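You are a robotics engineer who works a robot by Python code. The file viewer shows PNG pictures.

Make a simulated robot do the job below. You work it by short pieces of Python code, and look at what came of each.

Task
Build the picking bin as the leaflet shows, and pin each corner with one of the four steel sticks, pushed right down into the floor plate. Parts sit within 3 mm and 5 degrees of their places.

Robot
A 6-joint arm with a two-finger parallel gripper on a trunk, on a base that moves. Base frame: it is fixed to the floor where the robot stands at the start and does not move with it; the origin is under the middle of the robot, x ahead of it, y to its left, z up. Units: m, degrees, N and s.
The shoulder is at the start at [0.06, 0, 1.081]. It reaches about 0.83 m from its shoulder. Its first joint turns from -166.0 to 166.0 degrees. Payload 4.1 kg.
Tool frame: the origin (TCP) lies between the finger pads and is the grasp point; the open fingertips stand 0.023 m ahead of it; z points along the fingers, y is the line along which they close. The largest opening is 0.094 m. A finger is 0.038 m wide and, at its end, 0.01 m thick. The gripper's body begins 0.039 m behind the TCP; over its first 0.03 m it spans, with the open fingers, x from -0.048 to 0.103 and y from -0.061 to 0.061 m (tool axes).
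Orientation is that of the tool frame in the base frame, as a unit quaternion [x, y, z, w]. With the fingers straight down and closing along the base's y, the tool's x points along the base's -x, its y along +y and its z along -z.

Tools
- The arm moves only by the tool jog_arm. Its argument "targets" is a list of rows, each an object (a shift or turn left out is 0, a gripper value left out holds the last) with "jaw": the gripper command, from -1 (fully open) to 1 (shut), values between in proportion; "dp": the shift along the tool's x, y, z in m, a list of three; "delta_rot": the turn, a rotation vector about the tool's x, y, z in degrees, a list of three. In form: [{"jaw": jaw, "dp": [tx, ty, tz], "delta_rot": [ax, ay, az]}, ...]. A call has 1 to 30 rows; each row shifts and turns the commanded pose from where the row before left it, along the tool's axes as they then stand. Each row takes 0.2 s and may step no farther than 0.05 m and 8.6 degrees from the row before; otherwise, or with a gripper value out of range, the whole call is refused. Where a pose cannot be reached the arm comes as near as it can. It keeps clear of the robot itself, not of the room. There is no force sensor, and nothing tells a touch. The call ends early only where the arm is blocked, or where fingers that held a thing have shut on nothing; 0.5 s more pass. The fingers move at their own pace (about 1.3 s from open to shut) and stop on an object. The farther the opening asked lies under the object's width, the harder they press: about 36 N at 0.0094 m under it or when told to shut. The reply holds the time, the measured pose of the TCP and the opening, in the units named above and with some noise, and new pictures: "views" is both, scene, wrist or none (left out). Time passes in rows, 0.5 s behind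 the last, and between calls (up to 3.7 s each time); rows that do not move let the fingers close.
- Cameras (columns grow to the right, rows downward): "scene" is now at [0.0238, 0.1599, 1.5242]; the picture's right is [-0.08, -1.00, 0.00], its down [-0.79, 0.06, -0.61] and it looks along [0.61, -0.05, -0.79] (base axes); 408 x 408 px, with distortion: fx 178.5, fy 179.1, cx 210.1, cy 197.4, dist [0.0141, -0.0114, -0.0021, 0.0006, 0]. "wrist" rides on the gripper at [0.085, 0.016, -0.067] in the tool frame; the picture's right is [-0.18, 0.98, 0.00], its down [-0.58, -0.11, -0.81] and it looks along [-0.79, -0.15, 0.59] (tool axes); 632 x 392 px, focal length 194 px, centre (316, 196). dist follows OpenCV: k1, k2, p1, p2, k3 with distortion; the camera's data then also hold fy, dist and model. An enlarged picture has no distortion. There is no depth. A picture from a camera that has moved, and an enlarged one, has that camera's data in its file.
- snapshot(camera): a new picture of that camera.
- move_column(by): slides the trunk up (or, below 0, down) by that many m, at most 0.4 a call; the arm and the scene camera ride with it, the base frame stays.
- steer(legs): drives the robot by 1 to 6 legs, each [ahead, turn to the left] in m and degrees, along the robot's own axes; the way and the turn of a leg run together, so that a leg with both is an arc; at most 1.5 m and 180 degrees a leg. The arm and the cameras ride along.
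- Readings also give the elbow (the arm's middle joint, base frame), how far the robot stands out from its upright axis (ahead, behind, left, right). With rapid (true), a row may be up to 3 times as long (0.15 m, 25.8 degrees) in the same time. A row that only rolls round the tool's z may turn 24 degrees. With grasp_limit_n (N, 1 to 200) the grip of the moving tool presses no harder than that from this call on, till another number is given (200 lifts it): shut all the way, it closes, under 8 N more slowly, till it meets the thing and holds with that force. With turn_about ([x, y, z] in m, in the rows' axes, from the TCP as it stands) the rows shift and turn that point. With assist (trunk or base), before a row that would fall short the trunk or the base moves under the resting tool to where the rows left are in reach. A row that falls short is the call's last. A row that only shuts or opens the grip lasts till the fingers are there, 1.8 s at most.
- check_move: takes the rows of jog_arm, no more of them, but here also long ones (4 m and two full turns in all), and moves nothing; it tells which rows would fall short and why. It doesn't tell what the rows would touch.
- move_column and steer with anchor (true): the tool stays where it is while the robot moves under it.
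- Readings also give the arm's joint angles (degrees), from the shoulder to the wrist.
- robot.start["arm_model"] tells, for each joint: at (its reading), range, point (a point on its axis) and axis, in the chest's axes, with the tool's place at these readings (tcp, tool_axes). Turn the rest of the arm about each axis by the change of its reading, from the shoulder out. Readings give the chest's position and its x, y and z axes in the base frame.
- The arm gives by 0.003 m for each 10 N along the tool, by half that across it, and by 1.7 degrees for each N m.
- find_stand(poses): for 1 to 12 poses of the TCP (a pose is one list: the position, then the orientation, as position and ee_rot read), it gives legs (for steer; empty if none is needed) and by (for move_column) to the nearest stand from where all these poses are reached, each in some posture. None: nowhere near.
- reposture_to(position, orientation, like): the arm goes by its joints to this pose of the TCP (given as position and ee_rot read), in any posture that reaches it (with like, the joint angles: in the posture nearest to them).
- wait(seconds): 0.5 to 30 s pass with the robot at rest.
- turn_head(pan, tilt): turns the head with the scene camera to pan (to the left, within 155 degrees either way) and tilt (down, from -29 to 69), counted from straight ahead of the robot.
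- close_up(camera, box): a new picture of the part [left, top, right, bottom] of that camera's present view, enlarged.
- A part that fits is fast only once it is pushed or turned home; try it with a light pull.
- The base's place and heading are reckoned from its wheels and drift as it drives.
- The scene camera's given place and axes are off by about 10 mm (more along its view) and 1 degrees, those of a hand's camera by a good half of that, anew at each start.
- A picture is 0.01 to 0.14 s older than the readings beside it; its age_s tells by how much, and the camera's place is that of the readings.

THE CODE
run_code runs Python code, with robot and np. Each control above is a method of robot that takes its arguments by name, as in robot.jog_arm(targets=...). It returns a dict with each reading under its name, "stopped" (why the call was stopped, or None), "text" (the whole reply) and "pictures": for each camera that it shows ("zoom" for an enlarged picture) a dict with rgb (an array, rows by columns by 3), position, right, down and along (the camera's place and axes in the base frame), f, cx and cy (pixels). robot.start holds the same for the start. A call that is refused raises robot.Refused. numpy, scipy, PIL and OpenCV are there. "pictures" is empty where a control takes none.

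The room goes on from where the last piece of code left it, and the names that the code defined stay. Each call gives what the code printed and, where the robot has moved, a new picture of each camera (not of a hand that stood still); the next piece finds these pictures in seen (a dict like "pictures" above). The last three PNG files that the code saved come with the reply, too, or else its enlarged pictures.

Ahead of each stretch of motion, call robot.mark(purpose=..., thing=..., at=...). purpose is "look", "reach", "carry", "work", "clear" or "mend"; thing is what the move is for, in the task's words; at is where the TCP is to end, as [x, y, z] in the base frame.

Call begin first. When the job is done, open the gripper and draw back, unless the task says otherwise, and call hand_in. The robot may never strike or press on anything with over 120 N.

Request:
begin()

```text
The code runs in /workdir/runs/start0.
clock: 0.0
position: [0.3168, -0.3568, 1.0597]
ee_rot: [0.0, 1.0, -0.001, 0.0]
opening: 0.0941
joint angles: [54.3, 17.3, 0.0, 101.7, 0.0, 61.1, -54.3]
elbow: [0.1309, -0.1016, 1.3656]
trunk travel left (down, up): [-0.511, 0.079]
robot x, y, heading: [0.002, 0.0014, -0.3]
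stands out: [0.369, 0.255, 0.276, 0.418]
chest position: [-0.0001, 0.0007, 1.0795]
chest axes: [[1.0, 0.0, 0.0], [0.0, 1.0, 0.0], [0.0, 0.0, 1.0]]
head pan, tilt: [-4.4, 52.3]
at 0 s; pictures: scene, wrist
```

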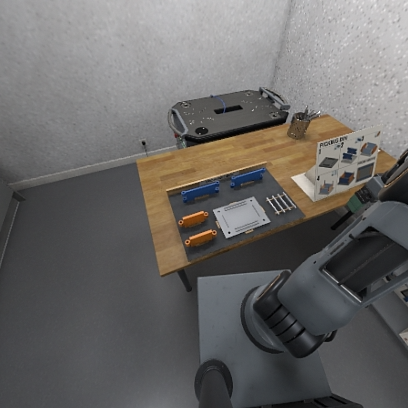

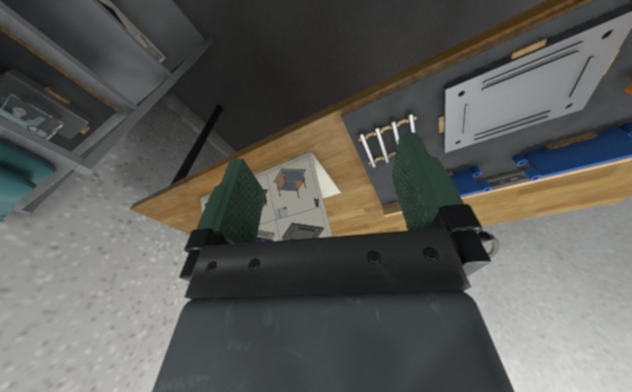

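```python
from PIL import Image
print(robot.start.keys())
print(robot.start['arm_model'])
r=robot.close_up(camera='scene',box=[305,125,385,205])
print(r['text'])
z=r['pictures']['zoom']; print({k:v for k,v in z.items() if k!='rgb'}, z['rgb'].shape)
Image.fromarray(z['rgb']).save('leaf.png')
r=robot.close_up(camera='scene',box=[160,130,310,280])
z=r['pictures']['zoom']; Image.fromarray(z['rgb']).save('parts.png')
```

```text
dict_keys(['stopped', 'text', 'clock', 'position', 'ee_rot', 'opening', 'joint angles', 'elbow', 'trunk travel left (down, up)', 'robot x, y, heading', 'stands out', 'chest position', 'chest axes', 'head pan, tilt', 'pictures', 'arm_model'])
{'at': [54.31, 17.26, 0.0, 101.66, -0.01, 61.07, -54.31], 'range': [[-164.0, 164.0], [-84.0, 118.0], [0.0, 0.0], [2.0, 147.0], [-164.0, 164.0], [-115.0, 115.0], [-172.0, 172.0]], 'point': [[0.06, 0.0, -0.1608], [0.06, 0.0, 0.0001], [0.0762, -0.0225, 0.0895], [0.1343, -0.1033, 0.2874], [0.1995, -0.1942, 0.267], [0.3165, -0.357, 0.1562], [0.3165, -0.357, 0.0862]], 'axis': [[0.0, 0.0, -1.0], [0.8122, 0.5834, 0.0], [0.0, 0.0, 0.0], [0.8122, 0.5834, 0.0], [0.5106, -0.7109, -0.4836], [0.8122, 0.5834, -0.0001], [-0.0001, -0.0001, -1.0]], 'slides': [False, False, False, False, False, False, False], 'tcp': [0.3165, -0.357, -0.0208], 'tool_axes': [[-1.0, 0.0, 0.0001], [0.0, 1.0, -0.0001], [-0.0001, -0.0001, -1.0]]}
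5.11 times; it has an f, cx and cy of its own
{'position': array([0.0238, 0.1599, 1.5242]), 'right': array([-0.0766, -0.9971,  0.    ]), 'down': array([-0.7894,  0.0607, -0.6109]), 'along': array([ 0.6091, -0.0468, -0.7917]), 'f': 913.0, 'cx': -482.4, 'cy': 366.8, 'age_s': 0.052} (408, 408, 3)
at 0 s; pictures: leaf.png, parts.png
```

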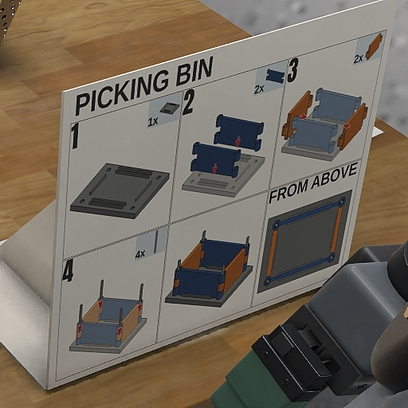

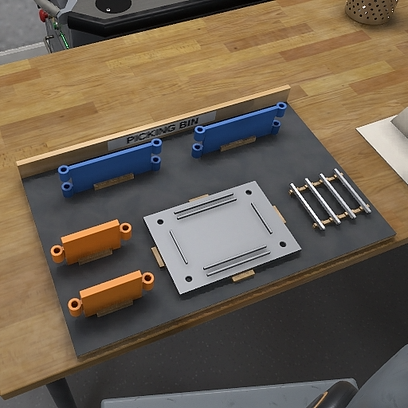

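```python
def zoom(cam,box,name,up=2):
    r=robot.close_up(camera=cam,box=box)
    z=r['pictures']['zoom']
    im=Image.fromarray(z['rgb'])
    if up!=1: im=im.resize((im.width*up,im.height*up),Image.LANCZOS)
    if name: im.save(name)
    return z
z=zoom('scene',[335,132,365,172],'a.png')
z=zoom('scene',[355,128,385,165],'b.png')
z=zoom('scene',[312,155,380,205],'c.png',3)
```

```text
at 0 s; pictures: a.png, b.png, c.png
```

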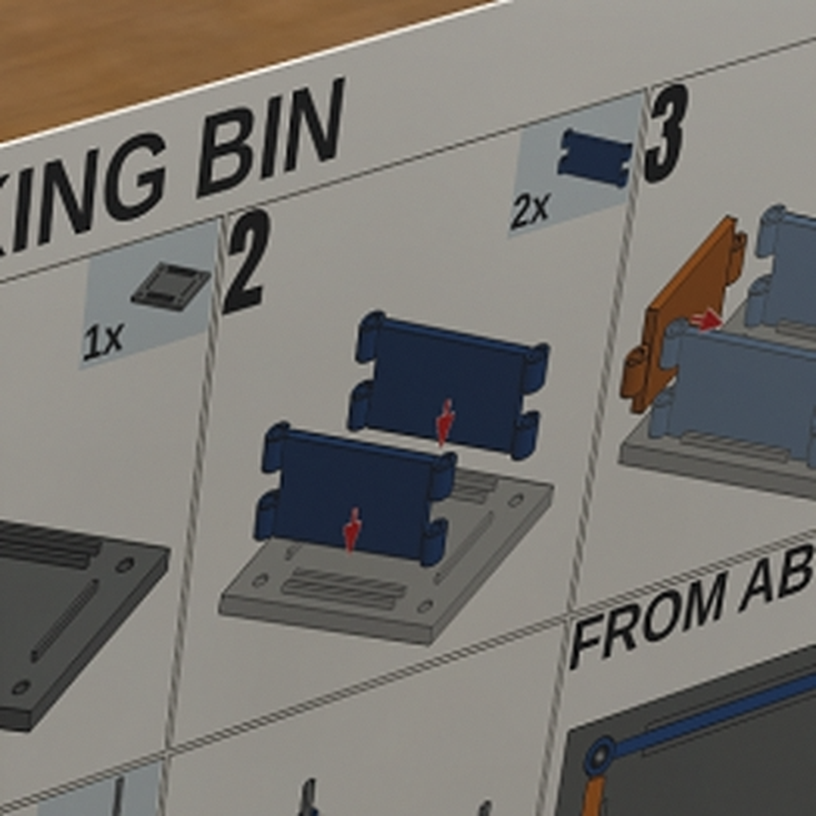

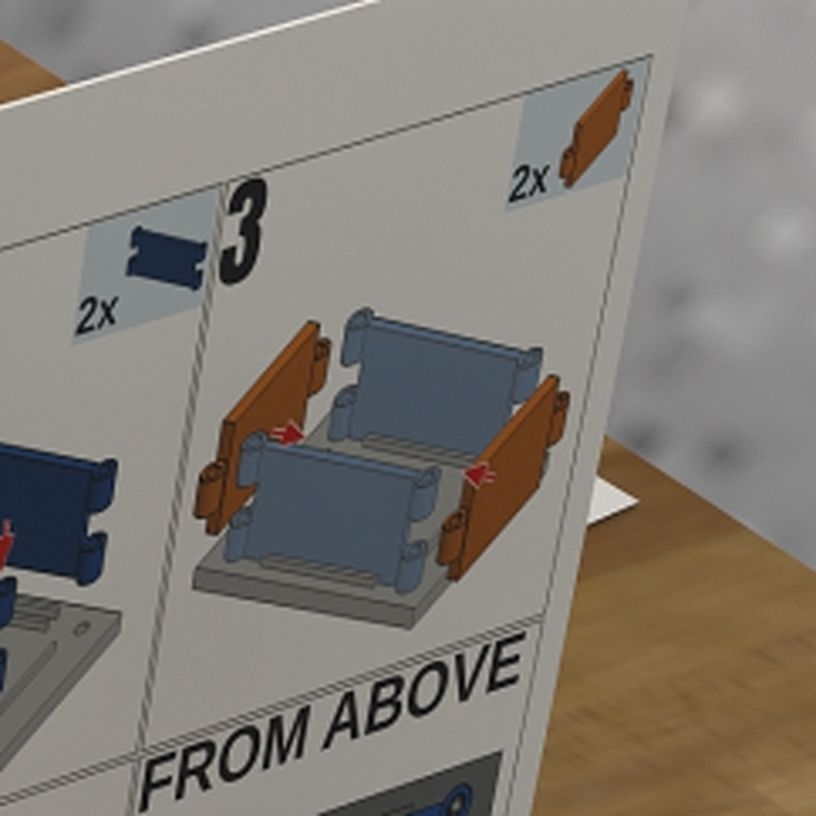

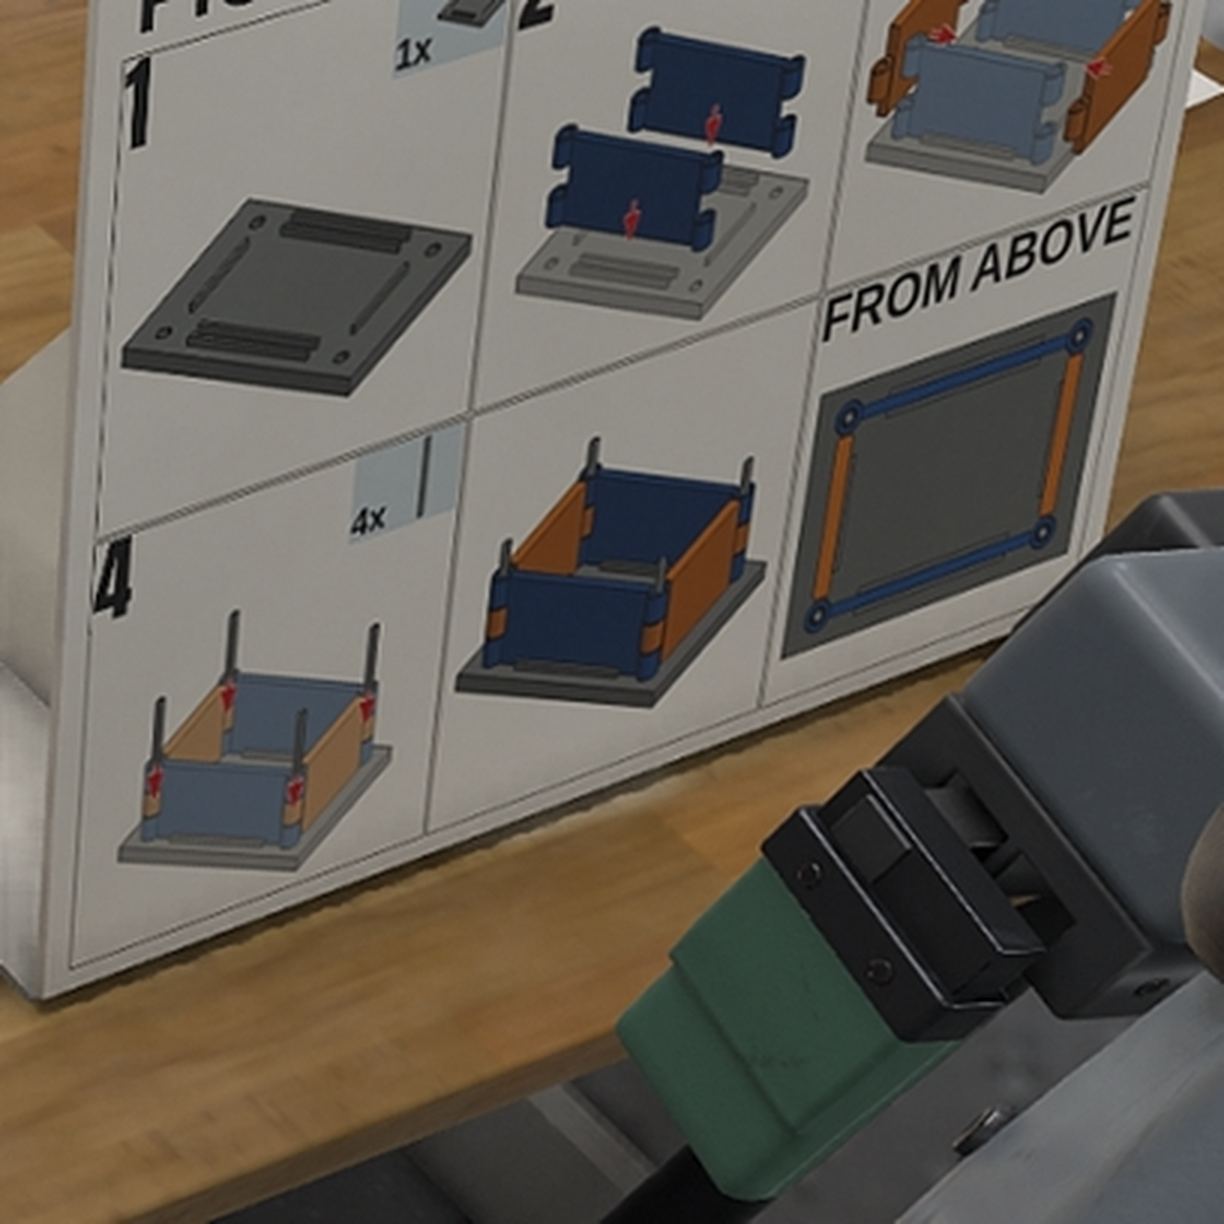

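```python
zP=zoom('scene',[207,183,275,251],'a.png',3)
zO=zoom('scene',[165,195,233,263],'b.png',3)
zS=zoom('scene',[245,170,313,238],'c.png',3)
```

```text
at 0 s; pictures: a.png, b.png, c.png
```

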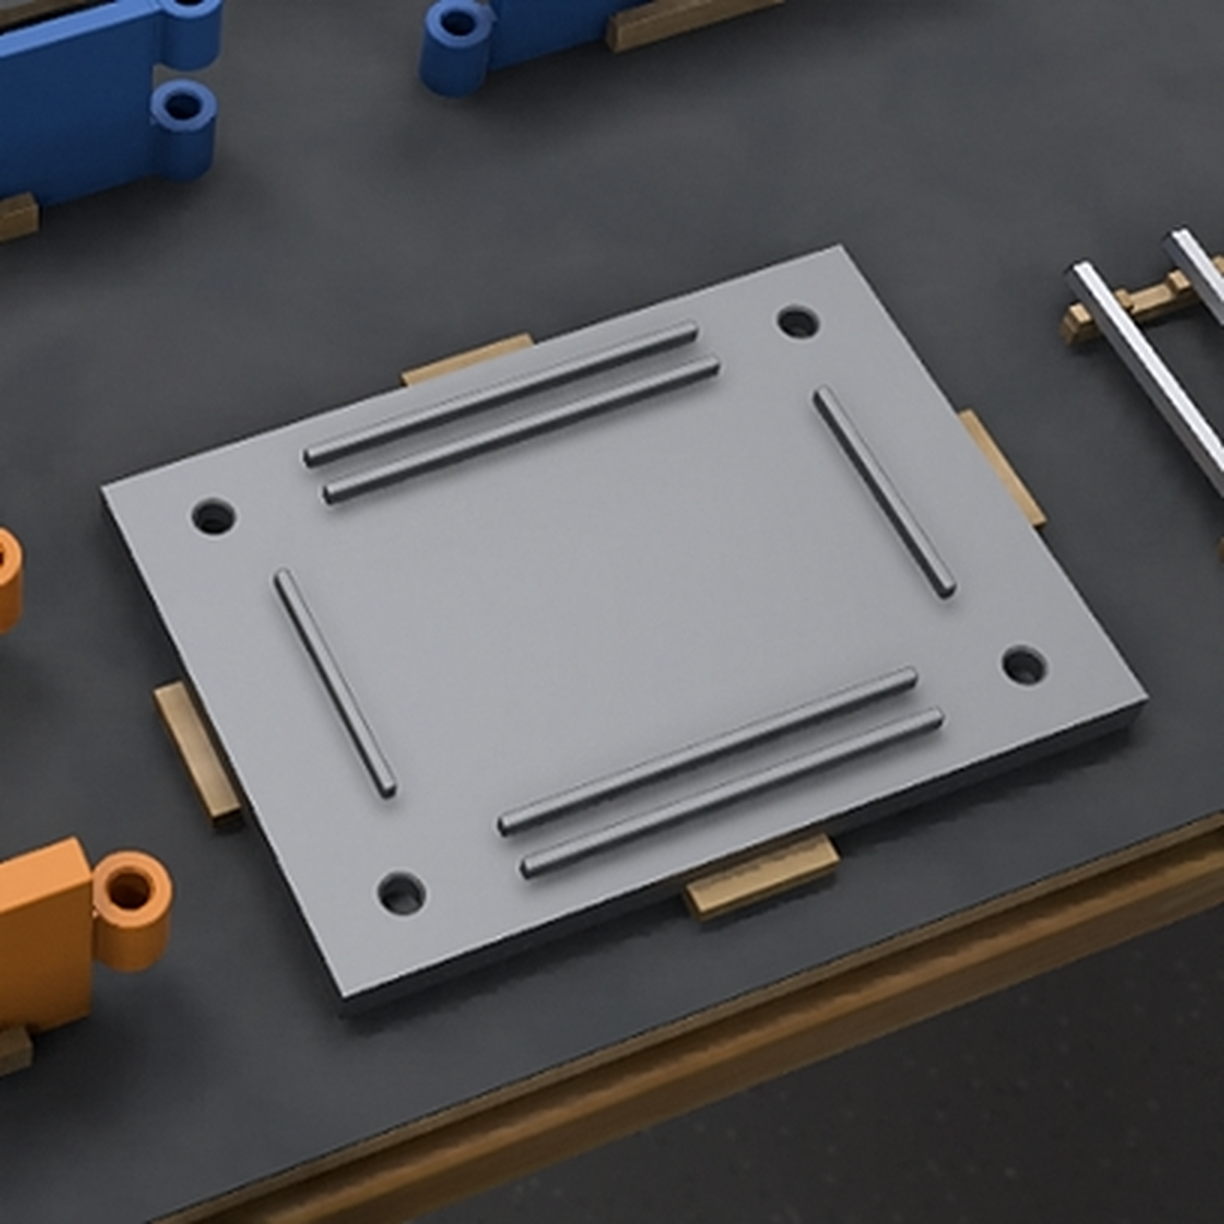

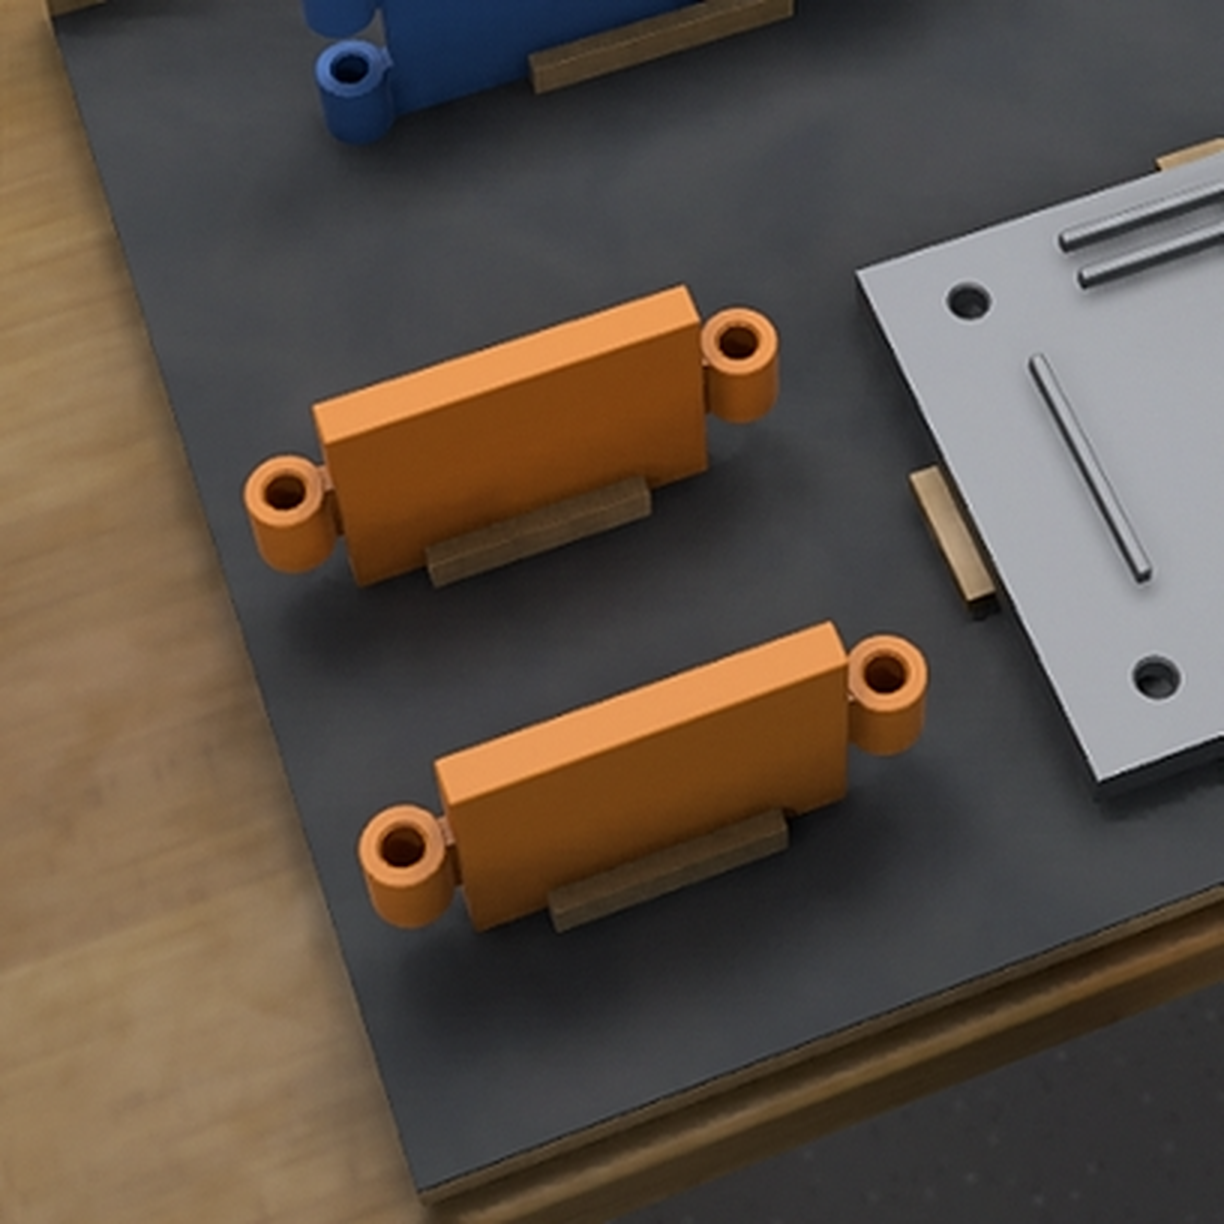

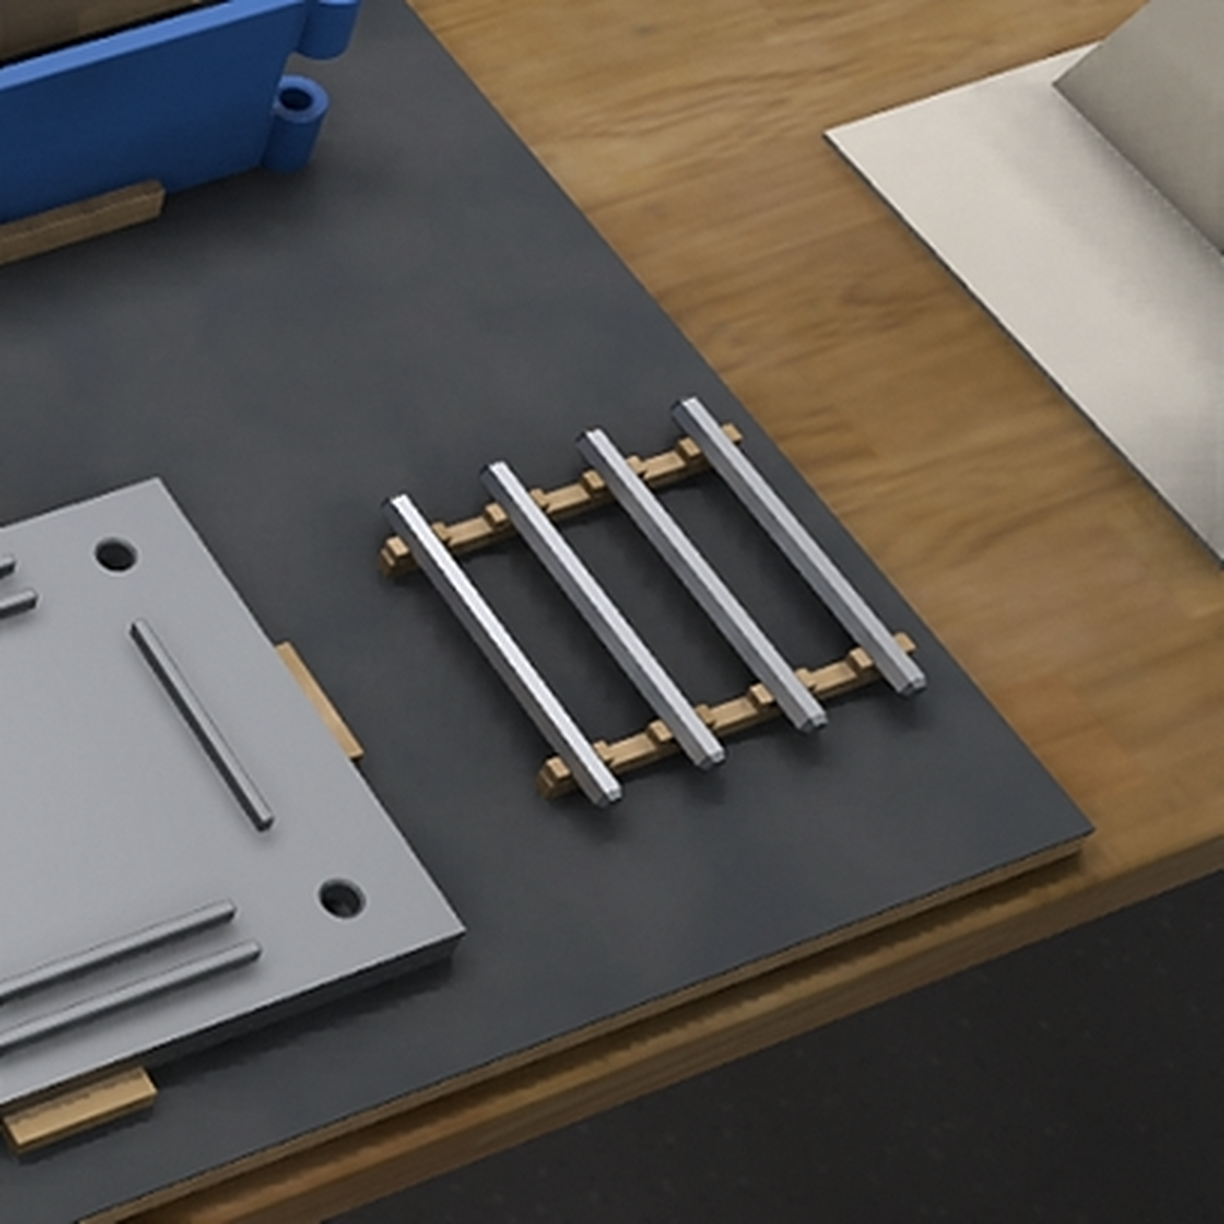

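```python
zB1=zoom('scene',[167,160,235,228],'a.png',3)
zB2=zoom('scene',[215,145,283,213],'b.png',3)
zW=zoom('wrist',[330,10,632,220],'c.png',2)
print(zW['rgb'].shape,{k:v for k,v in zW.items() if k!='rgb'})
```

```text
(392, 632, 3) {'position': array([ 0.2326, -0.3419,  1.1263]), 'right': array([ 0.183 ,  0.9831, -0.001 ]), 'down': array([ 0.5817, -0.1075,  0.8062]), 'along': array([ 0.7925, -0.1481, -0.5916]), 'f': 362.9, 'cx': 42.1, 'cy': 347.2, 'age_s': 0.044}
at 0 s; pictures: a.png, b.png, c.png
```

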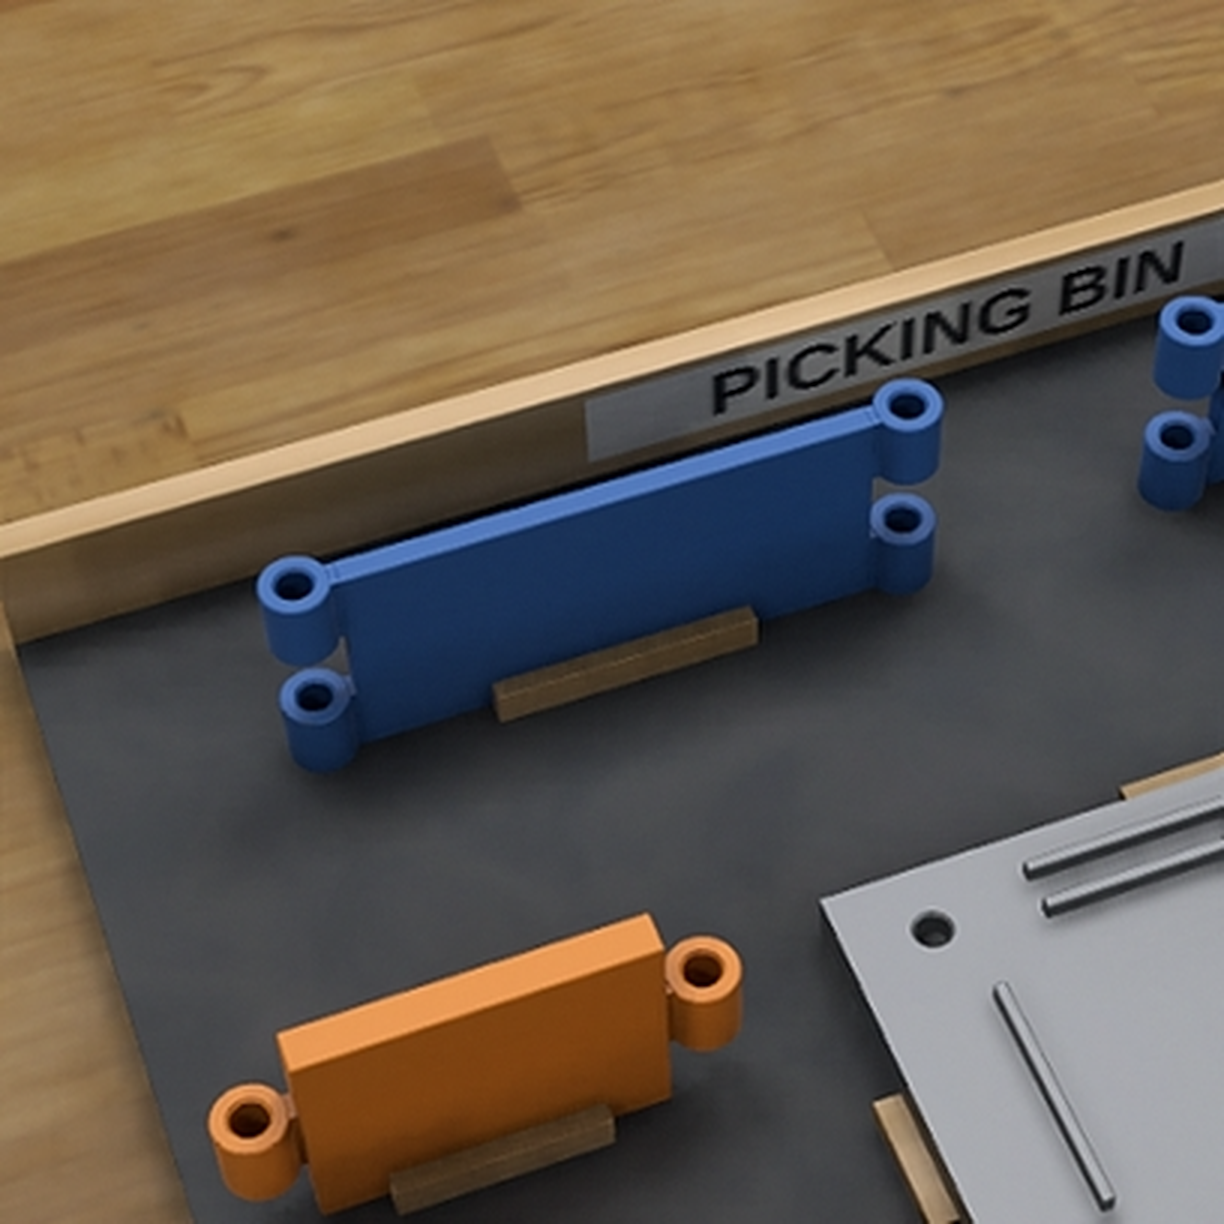

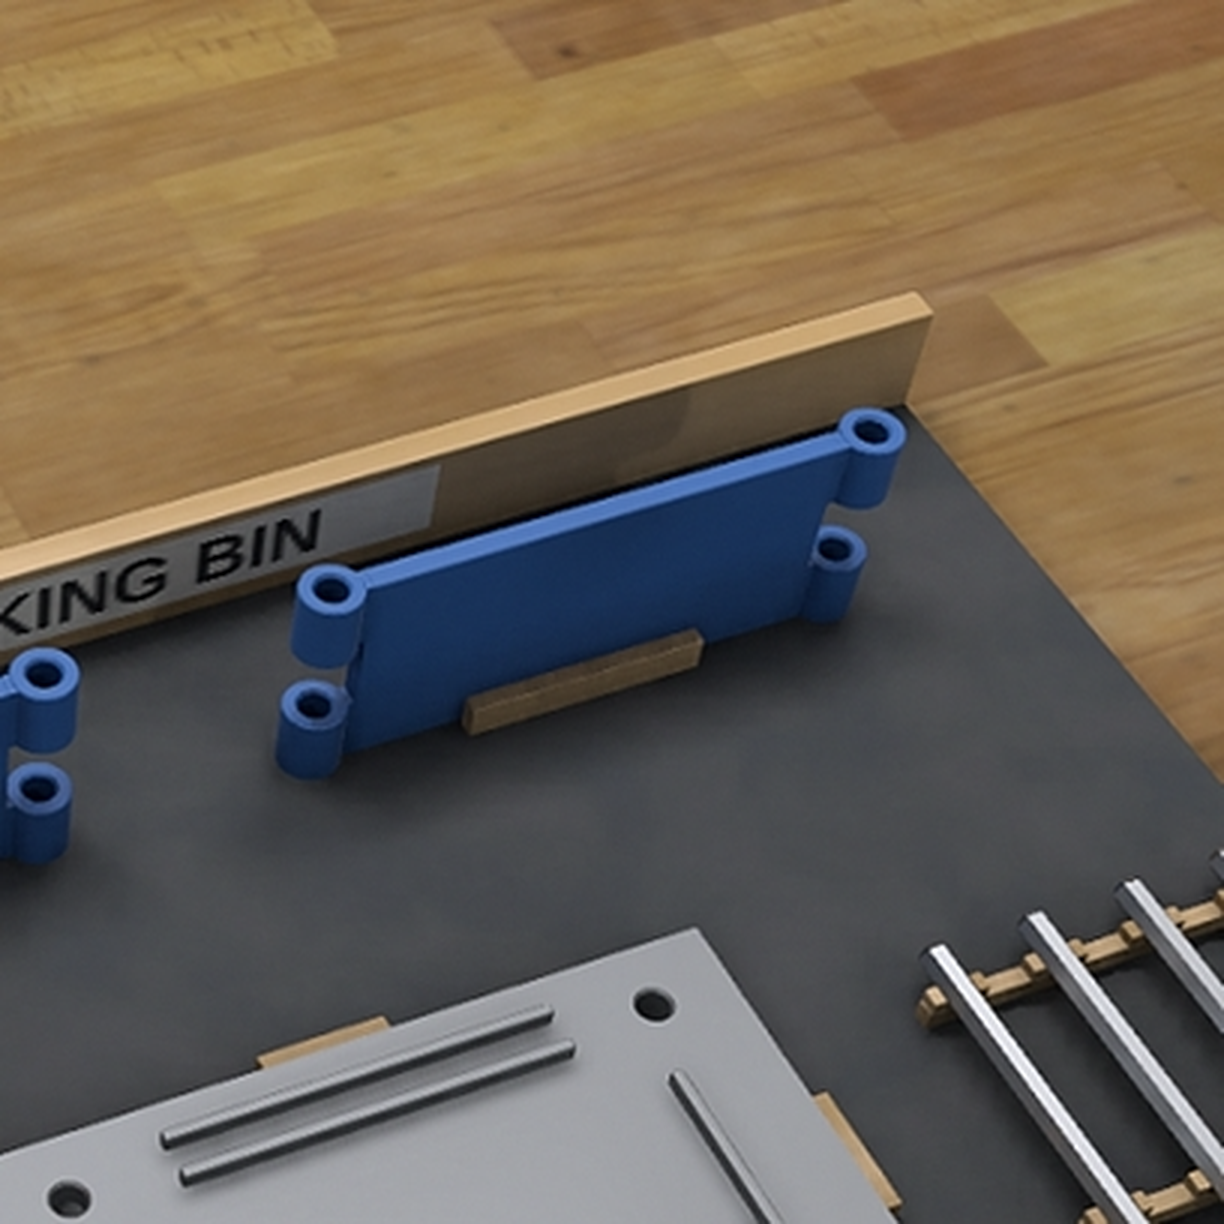

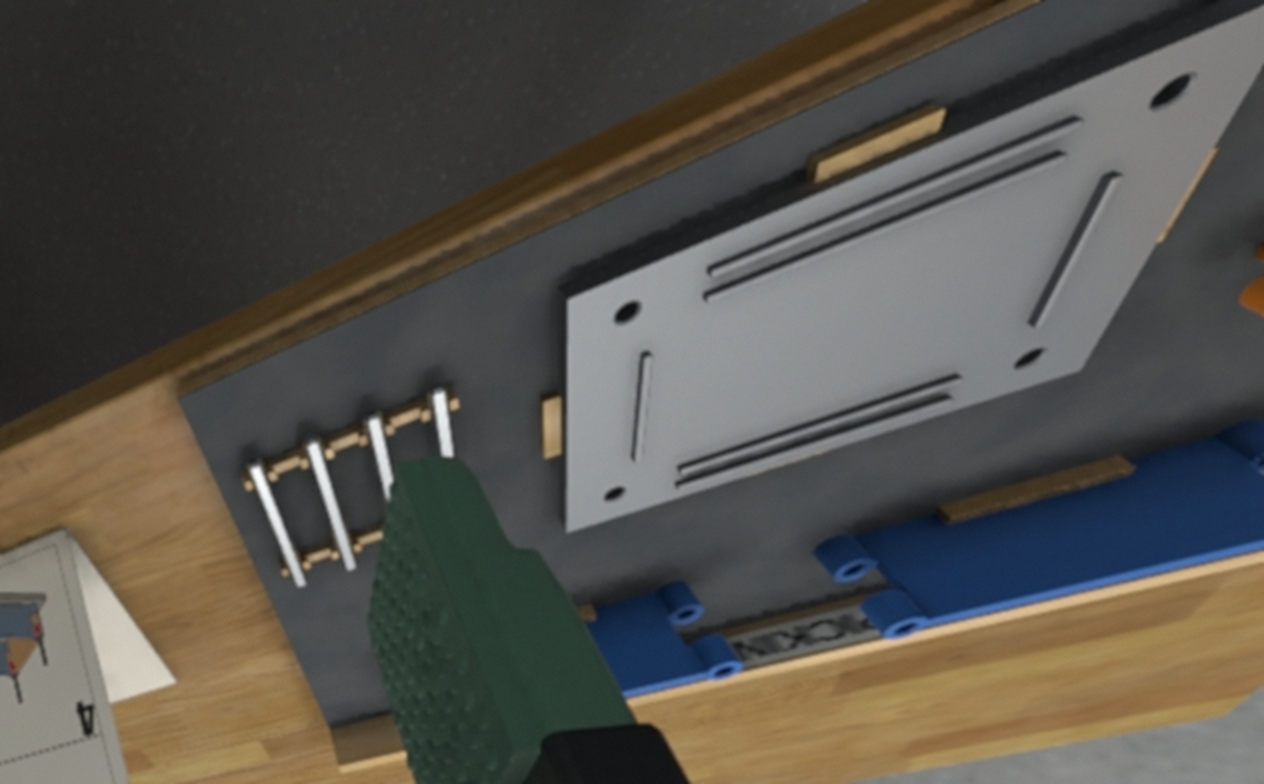

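```python
import cv2
from scipy.spatial.transform import Rotation as Rot
from scipy.optimize import least_squares
np.set_printoptions(precision=4,suppress=True,linewidth=150)
def ray(z,u,v,up=1):
    u=u/up;v=v/up
    d=np.array(z['along'])+np.array(z['right'])*(u-z['cx'])/z['f']+np.array(z['down'])*(v-z['cy'])/z.get('fy',z['f'])
    return np.array(z['position']),d/np.linalg.norm(d)
def tri(rays):
    A=np.zeros((3,3));b=np.zeros(3)
    for o,d in rays:
        M=np.eye(3)-np.outer(d,d);A+=M;b+=M@o
    p=np.linalg.solve(A,b)
    return p,[np.linalg.norm(np.cross(p-o,d)) for o,d in rays]
def onz(r,h):
    o,d=r;return o+d*(h-o[2])/d[2]
S={'FL':(214,516),'FR':(797,322),'NR':(1024,665),'NL':(401,893),'cFL':(102,487),'cFR':(839,245),'cNR':(1148,698)}
W={'NR':(627,312),'NL':(1171,90),'FR':(614,493),'FL':(1029,357),'cFL':(1082,370),'cFR':(567,531),'cNR':(568,297)}
for k in S:
    print(k,tri([ray(zP,*S[k],3),ray(zW,*W[k],2)]))
print({k:v for k,v in zP.items() if k!='rgb'})
print({k:v for k,v in robot.start['pictures']['wrist'].items() if k!='rgb'})
print({k:v for k,v in robot.start['pictures']['scene'].items() if k!='rgb'})
```

```text
FL (array([0.5034, 0.0794, 0.7812]), [np.float64(0.000270504222889737), np.float64(0.0002705042228896272)])
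FR (array([ 0.5515, -0.0924,  0.7868]), [np.float64(0.0005718902814222885), np.float64(0.0005718902814222599)])
NR (array([ 0.4381, -0.128 ,  0.7876]), [np.float64(0.0016578072734323094), np.float64(0.0016578072734322563)])
NL (array([0.3896, 0.0441, 0.78  ]), [np.float64(0.002204140175358522), np.float64(0.0022041401753585773)])
cFL (array([0.5148, 0.1093, 0.7824]), [np.float64(0.0005285662413605322), np.float64(0.0005285662413606221)])
cFR (array([ 0.5764, -0.1099,  0.7881]), [np.float64(0.0010426637628699396), np.float64(0.001042663762869818)])
cNR (array([ 0.4254, -0.1573,  0.7886]), [np.float64(0.0017084085409456414), np.float64(0.001708408540945583)])
{'position': array([0.0238, 0.1599, 1.5242]), 'right': array([-0.0766, -0.9971,  0.    ]), 'down': array([-0.7894,  0.0607, -0.6109]), 'along': array([ 0.6091, -0.0468, -0.7917]), 'f': 1073.1, 'cx': 18.5, 'cy': 86.2, 'age_s': 0.052}
{'position': array([ 0.2326, -0.3419,  1.1263]), 'right': array([ 0.183 ,  0.9831, -0.001 ]), 'down': array([ 0.5817, -0.1075,  0.8062]), 'along': array([ 0.7925, -0.1481, -0.5916]), 'f': 194.4, 'cx': 316.0, 'cy': 196.0, 'age_s': 0.044}
{'position': array([0.0238, 0.1599, 1.5242]), 'right': array([-0.0766, -0.9971,  0.    ]), 'down': array([-0.7894,  0.0607, -0.6109]), 'along': array([ 0.6091, -0.0468, -0.7917]), 'f': 178.5, 'cx': 210.1, 'cy': 197.4, 'fy': 179.1, 'dist': array([ 0.0141, -0.0114, -0.0021,  0.0006,  0.    ]), 'model': 'radial', 'age_s': 0.052}
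at 0 s; pictures: none, as the robot has not moved
```

```python
h=0.783
H={k:onz(ray(zP,*S[k],3),h) for k in S}
for k in H:print(k,H[k])
d=lambda a,b:np.linalg.norm(a-b)
print(d(H['FL'],H['FR']),d(H['NL'],H['NR']),d(H['FL'],H['NL']),d(H['FR'],H['NR']),d(H['FL'],H['NR']),d(H['FR'],H['NL']))
C0=(H['FL']+H['FR']+H['NL']+H['NR'])/4
ey=H['FL']+H['NL']-H['FR']-H['NR'];ey/=np.linalg.norm(ey);ex=np.cross(ey,[0,0,1])
print(C0,np.degrees(np.arctan2(ex[1],ex[0])))
Rw=np.array([ex,ey,[0,0,1]]).T
loc=lambda p:Rw.T@(p-C0)
def vert(rb,hb,rt):
    p=onz(rb,hb);q,_=tri([(p,np.array([0,0,1.])),rt]);return p,q
# plate thickness
p,q=vert(ray(zP,343,997,3),h,ray(zP,345,1018,3));print('plate edge',loc(p),loc(q))
p,q=vert(ray(zP,1148,698,3),h,ray(zP,1133,724,3));print('plate edge',loc(p),loc(q))
p,q=vert(ray(zW,568,297,2),0.7886,ray(zW,562,272,2));print('plate edge',p,q)
hm=h-0.015
for nm,z,b,t in [('O1',zO,(359,586),(326,444)),('O1',zO,(707,468),(699,321)),('O2',zO,(477,931),(449,805)),('O2',zO,(846,796),(847,663))]:
    p,q=vert(ray(z,*b,3),hm,ray(z,*t,3));print(nm,loc(p),loc(q))
for ht in [0.83,0.84,0.85]:
    print(ht)
    for nm,z,a,b in [('B1',zB1,(293,585),(908,405)),('B2',zB2,(330,590),(872,432))]:
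        p=onz(ray(z,*a,3),ht);q=onz(ray(z,*b,3),ht);print(nm,loc(p),loc(q),d(p,q))
    for nm,z,a,b in [('O1',zO,(284,491),(739,342)),('O2',zO,(403,846),(887,674))]:
        p=onz(ray(z,*a,3),ht-0.025);q=onz(ray(z,*b,3),ht-0.025);print(nm,loc(p),loc(q),d(p,q))
for pt in [(313,405), (685,285), (699,321), (326,444)]: print(loc(onz(ray(zO,*pt,3),0.843)))
print('ribs')
for pt in [(307,456),(695,327),(326,492),(717,363),(502,823),(915,674),(525,866),(941,714),(281,574),(389,790),(821,392),(949,590)]: print(loc(onz(ray(zP,*pt,3),h+0.003)))
print('sticks')
for pt in [(394,500),(609,797),(493,466),(712,759),(589,433),(815,720),(684,402),(913,684)]: print(loc(onz(ray(zS,*pt,3),h+0.003)))
```

```text
FL [0.5019 0.0796 0.783 ]
FR [ 0.5549 -0.094   0.783 ]
NR [ 0.4388 -0.1294  0.783 ]
NL [0.3857 0.0446 0.783 ]
cFL [0.5138 0.1094 0.783 ]
cFR [ 0.5815 -0.1122  0.783 ]
cNR [ 0.4264 -0.1593  0.783 ]
0.18147658483502532 0.1819359097173105 0.12139508598224023 0.1214364509410929 0.21835519398464606 0.21872082915408825
[ 0.4703 -0.0248  0.783 ] 16.966315283182496
plate edge [-0.081   0.1164  0.    ] [-0.0814  0.1158 -0.0116]
plate edge [-0.0812 -0.1159  0.    ] [-0.0811 -0.1158 -0.014 ]
plate edge [ 0.4273 -0.157   0.7886] [ 0.4259 -0.1556  0.7715]
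O1 [ 0.0458  0.2707 -0.015 ] [0.0458 0.2707 0.0579]
O1 [ 0.0459  0.1732 -0.015 ] [0.0459 0.1733 0.0581]
O2 [-0.0556  0.2706 -0.015 ] [-0.0556  0.2708  0.0581]
O2 [-0.0557  0.1734 -0.015 ] [-0.0556  0.1735  0.058 ]
0.83
B1 [0.2032 0.2258 0.047 ] [0.2032 0.0399 0.047 ] 0.18581646041067887
B2 [ 0.2031 -0.0522  0.047 ] [ 0.2029 -0.2384  0.047 ] 0.1862289112672827
O1 [0.0584 0.2826 0.022 ] [0.0581 0.1587 0.022 ] 0.12389163657495854
O2 [-0.0447  0.2823  0.022 ] [-0.0451  0.1586  0.022 ] 0.12369984211519314
0.84
B1 [0.1949 0.2269 0.057 ] [0.1949 0.0438 0.057 ] 0.18313976118263678
B2 [ 0.1948 -0.047   0.057 ] [ 0.1946 -0.2306  0.057 ] 0.18354627065553847
O1 [0.0524 0.2829 0.032 ] [0.0521 0.1608 0.032 ] 0.1221690053656293
O2 [-0.0493  0.2827  0.032 ] [-0.0497  0.1607  0.032 ] 0.12197987768088847
0.85
B1 [0.1866 0.2281 0.067 ] [0.1866 0.0476 0.067 ] 0.18046306195459474
B2 [ 0.1865 -0.0419  0.067 ] [ 0.1863 -0.2227  0.067 ] 0.18086363004379424
O1 [0.0464 0.2833 0.042 ] [0.0461 0.1628 0.042 ] 0.12044637415630008
O2 [-0.0539  0.283   0.042 ] [-0.0542  0.1628  0.042 ] 0.12025991324658376
[0.0564 0.2707 0.06  ]
[0.0562 0.1733 0.06  ]
[0.0448 0.1737 0.06  ]
[0.0445 0.2708 0.06  ]
ribs
[0.0677 0.0598 0.003 ]
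[ 0.068  -0.0613  0.003 ]
[0.055  0.0598 0.003 ]
[ 0.0545 -0.061   0.003 ]
[-0.0536  0.0596  0.003 ]
[-0.0539 -0.061   0.003 ]
[-0.0666  0.0596  0.003 ]
[-0.0668 -0.0612  0.003 ]
[0.0353 0.082  0.003 ]
[-0.0345  0.0825  0.003 ]
[ 0.035  -0.0834  0.003 ]
[-0.0346 -0.0829  0.003 ]
sticks
[ 0.0471 -0.1742  0.003 ]
[-0.0609 -0.1733  0.003 ]
[ 0.0474 -0.2079  0.003 ]
[-0.0608 -0.2064  0.003 ]
[ 0.0476 -0.241   0.003 ]
[-0.0604 -0.2404  0.003 ]
[ 0.0473 -0.274   0.003 ]
[-0.0604 -0.273   0.003 ]
at 0 s; pictures: none, as the robot has not moved
```

```python
zF1=zoom('wrist',[150,145,320,250],'a.png',2)
zF2=zoom('wrist',[335,125,515,237],'b.png',2)
zG=zoom('scene',[335,150,408,235],'c.png',2)
r=robot.snapshot(camera='wrist');print(r.keys(),r['text'])
```

```text
dict_keys(['stopped', 'text', 'taken', 'pictures']) taken
at 0 s; pictures: a.png, b.png, c.png
```

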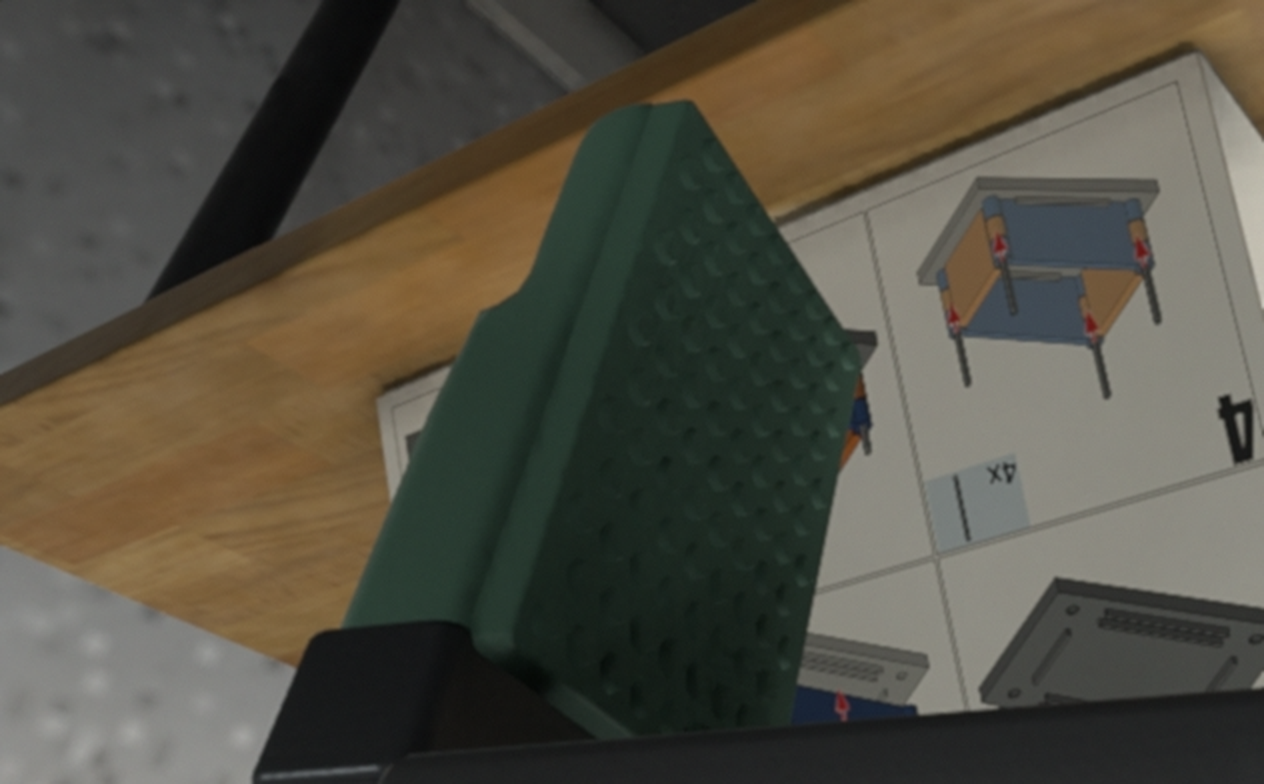

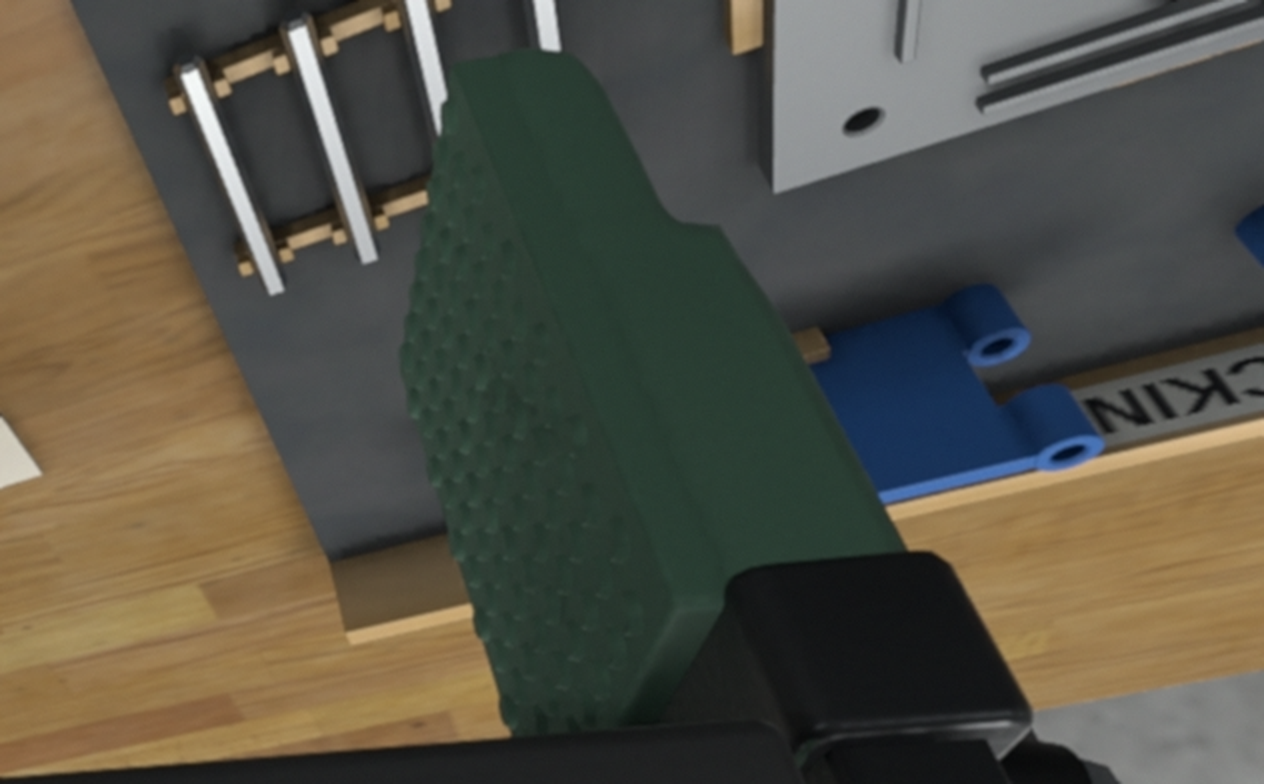

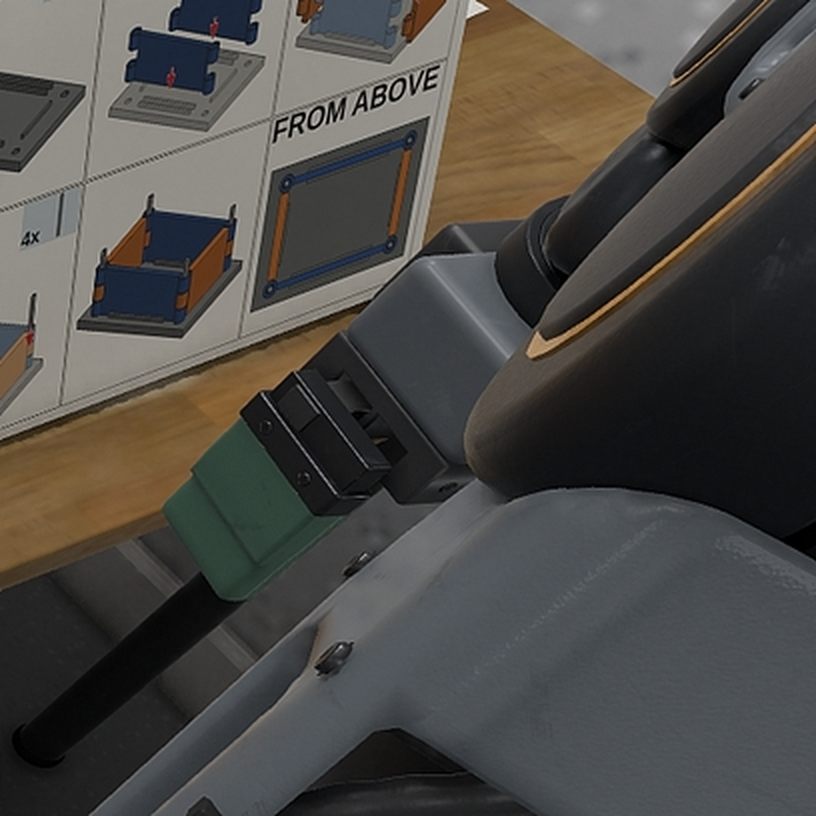

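```python
st=robot.start
def pose(r): return np.array(r['position'],float),Rot.from_quat(r['ee_rot']).as_matrix()
p0,R0=pose(st)
print(repr(st['position']),repr(st['ee_rot']))
def camR(z): 
    M=np.array([z['right'],z['down'],z['along']]).T
    U,_,Vt=np.linalg.svd(M);return U@Vt
tcn=R0.T@(zW['position']-p0);Rcn=R0.T@camR(zW);print(tcn,Rcn)
def tray(z,u,v,up):
    o,dd=ray(z,u,v,up);return R0.T@(o-p0),R0.T@dd
for z,y,pts in [(zF1,-0.047,[(693,98),(864,362),(510,655)]),(zF2,0.047,[(450,64),(400,365),(677,612)])]:
    for pt in pts:
        o,dd=tray(z,*pt,2);print(o+dd*(y-o[1])/dd[1])
am=st['arm_model']
JI=[0,1,3,4,5,6]
def fk(q,chest=np.array([0,0,1.0805])):
    T=np.eye(4)
    pts=[]
    for i in JI:
        a=np.array(am['axis'][i]);a=a/np.linalg.norm(a);p=np.array(am['point'][i])
        pts.append((T@np.r_[p,1])[:3]+chest)
        R=Rot.from_rotvec(a*np.radians(q[i]-am['at'][i])).as_matrix()
        M=np.eye(4);M[:3,:3]=R;M[:3,3]=p-R@p;T=T@M
    return (T@np.r_[am['tcp'],1])[:3]+chest,T[:3,:3]@np.array(am['tool_axes']).T,pts
def ik(p,R,q0,chest=np.array([0,0,1.0805])):
    rg=np.array(am['range'])[JI]
    def f(x):
        q=np.zeros(7);q[JI]=x;pp,RR,_=fk(q,chest)
        return np.r_[(pp-p)*1000,Rot.from_matrix(RR@R.T).as_rotvec()*200]
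    s=least_squares(f,np.clip(np.array(q0)[JI],rg[:,0]+.1,rg[:,1]-.1),bounds=(rg[:,0],rg[:,1]))
    q=np.zeros(7);q[JI]=s.x;return q,np.linalg.norm(s.fun)
wor=lambda l:C0+Rw@np.array(l,float)
Rdown=np.diag([-1.,1,-1])
def Rt(yaw,pitch=0):  # yaw about z in work frame (0: tool x toward robot), pitch about tool y
    return Rw@Rot.from_euler('z',yaw,degrees=True).as_matrix()@Rdown@Rot.from_euler('y',pitch,degrees=True).as_matrix()
q0=np.array(am['at'])
for nm,l in [('B1',(0.19,0.137,0.055)),('B2',(0.19,-0.134,0.055)),('B2up',(0.19,-0.134,0.16)),('far',(0.06,0,0.07)),('near',(-0.06,0,0.07)),('O1',(0.05,0.222,0.05)),('O2',(-0.05,0.222,0.05))]:
    for yaw in (90,-90):
        print(nm,wor(l),yaw,*ik(wor(l),Rt(yaw),[0,50,0,70,0,60,0]))
```

```text
[0.3168, -0.3568, 1.0597] [0.0, 1.0, -0.001, 0.0]
[ 0.0842  0.0148 -0.0666] [[-0.183  -0.5817 -0.7925]
 [ 0.9831 -0.1091 -0.1469]
 [-0.001  -0.806   0.5919]]
[ 0.0079 -0.047   0.0272]
[-0.0305 -0.047   0.0271]
[ 0.0083 -0.047  -0.0255]
[0.0123 0.047  0.0222]
[-0.0211  0.047   0.0207]
[ 0.0126  0.047  -0.0272]
B1 [0.6121 0.1617 0.838 ] 90 [-16.3187  61.1907   0.      67.8866   0.0002  50.914  -90.653 ] 3.0134092458794933e-13
B1 [0.6121 0.1617 0.838 ] -90 [-16.3208  61.1866   0.      67.8948   0.0002  50.9099  89.3491] 3.143763785543527e-13
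B2 [ 0.6912 -0.0975  0.838 ] 90 [   8.7873   78.3026    0.       33.8294   -0.0014   67.8593 -115.7575] 2.1308836644279347e-13
B2 [ 0.6912 -0.0975  0.838 ] -90 [ 8.7864 78.2886  0.     33.8567 -0.0014 67.846  64.2434] 4.388653418678659e-13
B2up [ 0.6912 -0.0975  0.943 ] 90 [   8.7873   67.8832    0.       35.8014   -0.002    76.3067 -115.757 ] 4.900862141897635e-12
B2up [ 0.6912 -0.0975  0.943 ] -90 [ 8.7864 67.87    0.     35.8265 -0.002  76.2948 64.2439] 3.4662166200885216e-13
far [ 0.5277 -0.0073  0.853 ] 90 [   0.8984   43.5281    0.      100.6454    0.0027   35.8178 -107.8726] 1.5322854041882288e-12
far [ 0.5277 -0.0073  0.853 ] -90 [  0.8967  43.5249   0.     100.6522   0.0027  35.8143  72.1291] 1.5720797626846633e-13
near [ 0.4129 -0.0423  0.853 ] 90 [   6.8427   31.4895    0.      126.1739    0.0077   22.3279 -113.8218] 1.971093252733253e-13
near [ 0.4129 -0.0423  0.853 ] -90 [  6.8409  31.4869   0.     126.1797   0.0077  22.3247  66.1799] 1.5348713664669226e-13
O1 [0.4534 0.2022 0.833 ] 90 [-27.1897  43.413    0.     106.2416   0.0042  30.3368 -79.7859] 2.200792187716823e-13
O1 [0.4534 0.2022 0.833 ] -90 [-27.193   43.4111   0.     106.2457   0.0042  30.3345 100.2173] 1.414232009918027e-12
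O2 [0.3577 0.173  0.833 ] 90 [-30.1443  34.0816   0.     127.7599   0.0107  18.1499 -76.8378] 2.278347197533151e-13
O2 [0.3577 0.173  0.833 ] -90 [-30.1486  34.0802   0.     127.7631   0.0107  18.1479 103.1665] 1.1925790102958157e-11
at 0 s; pictures: none, as the robot has not moved
```

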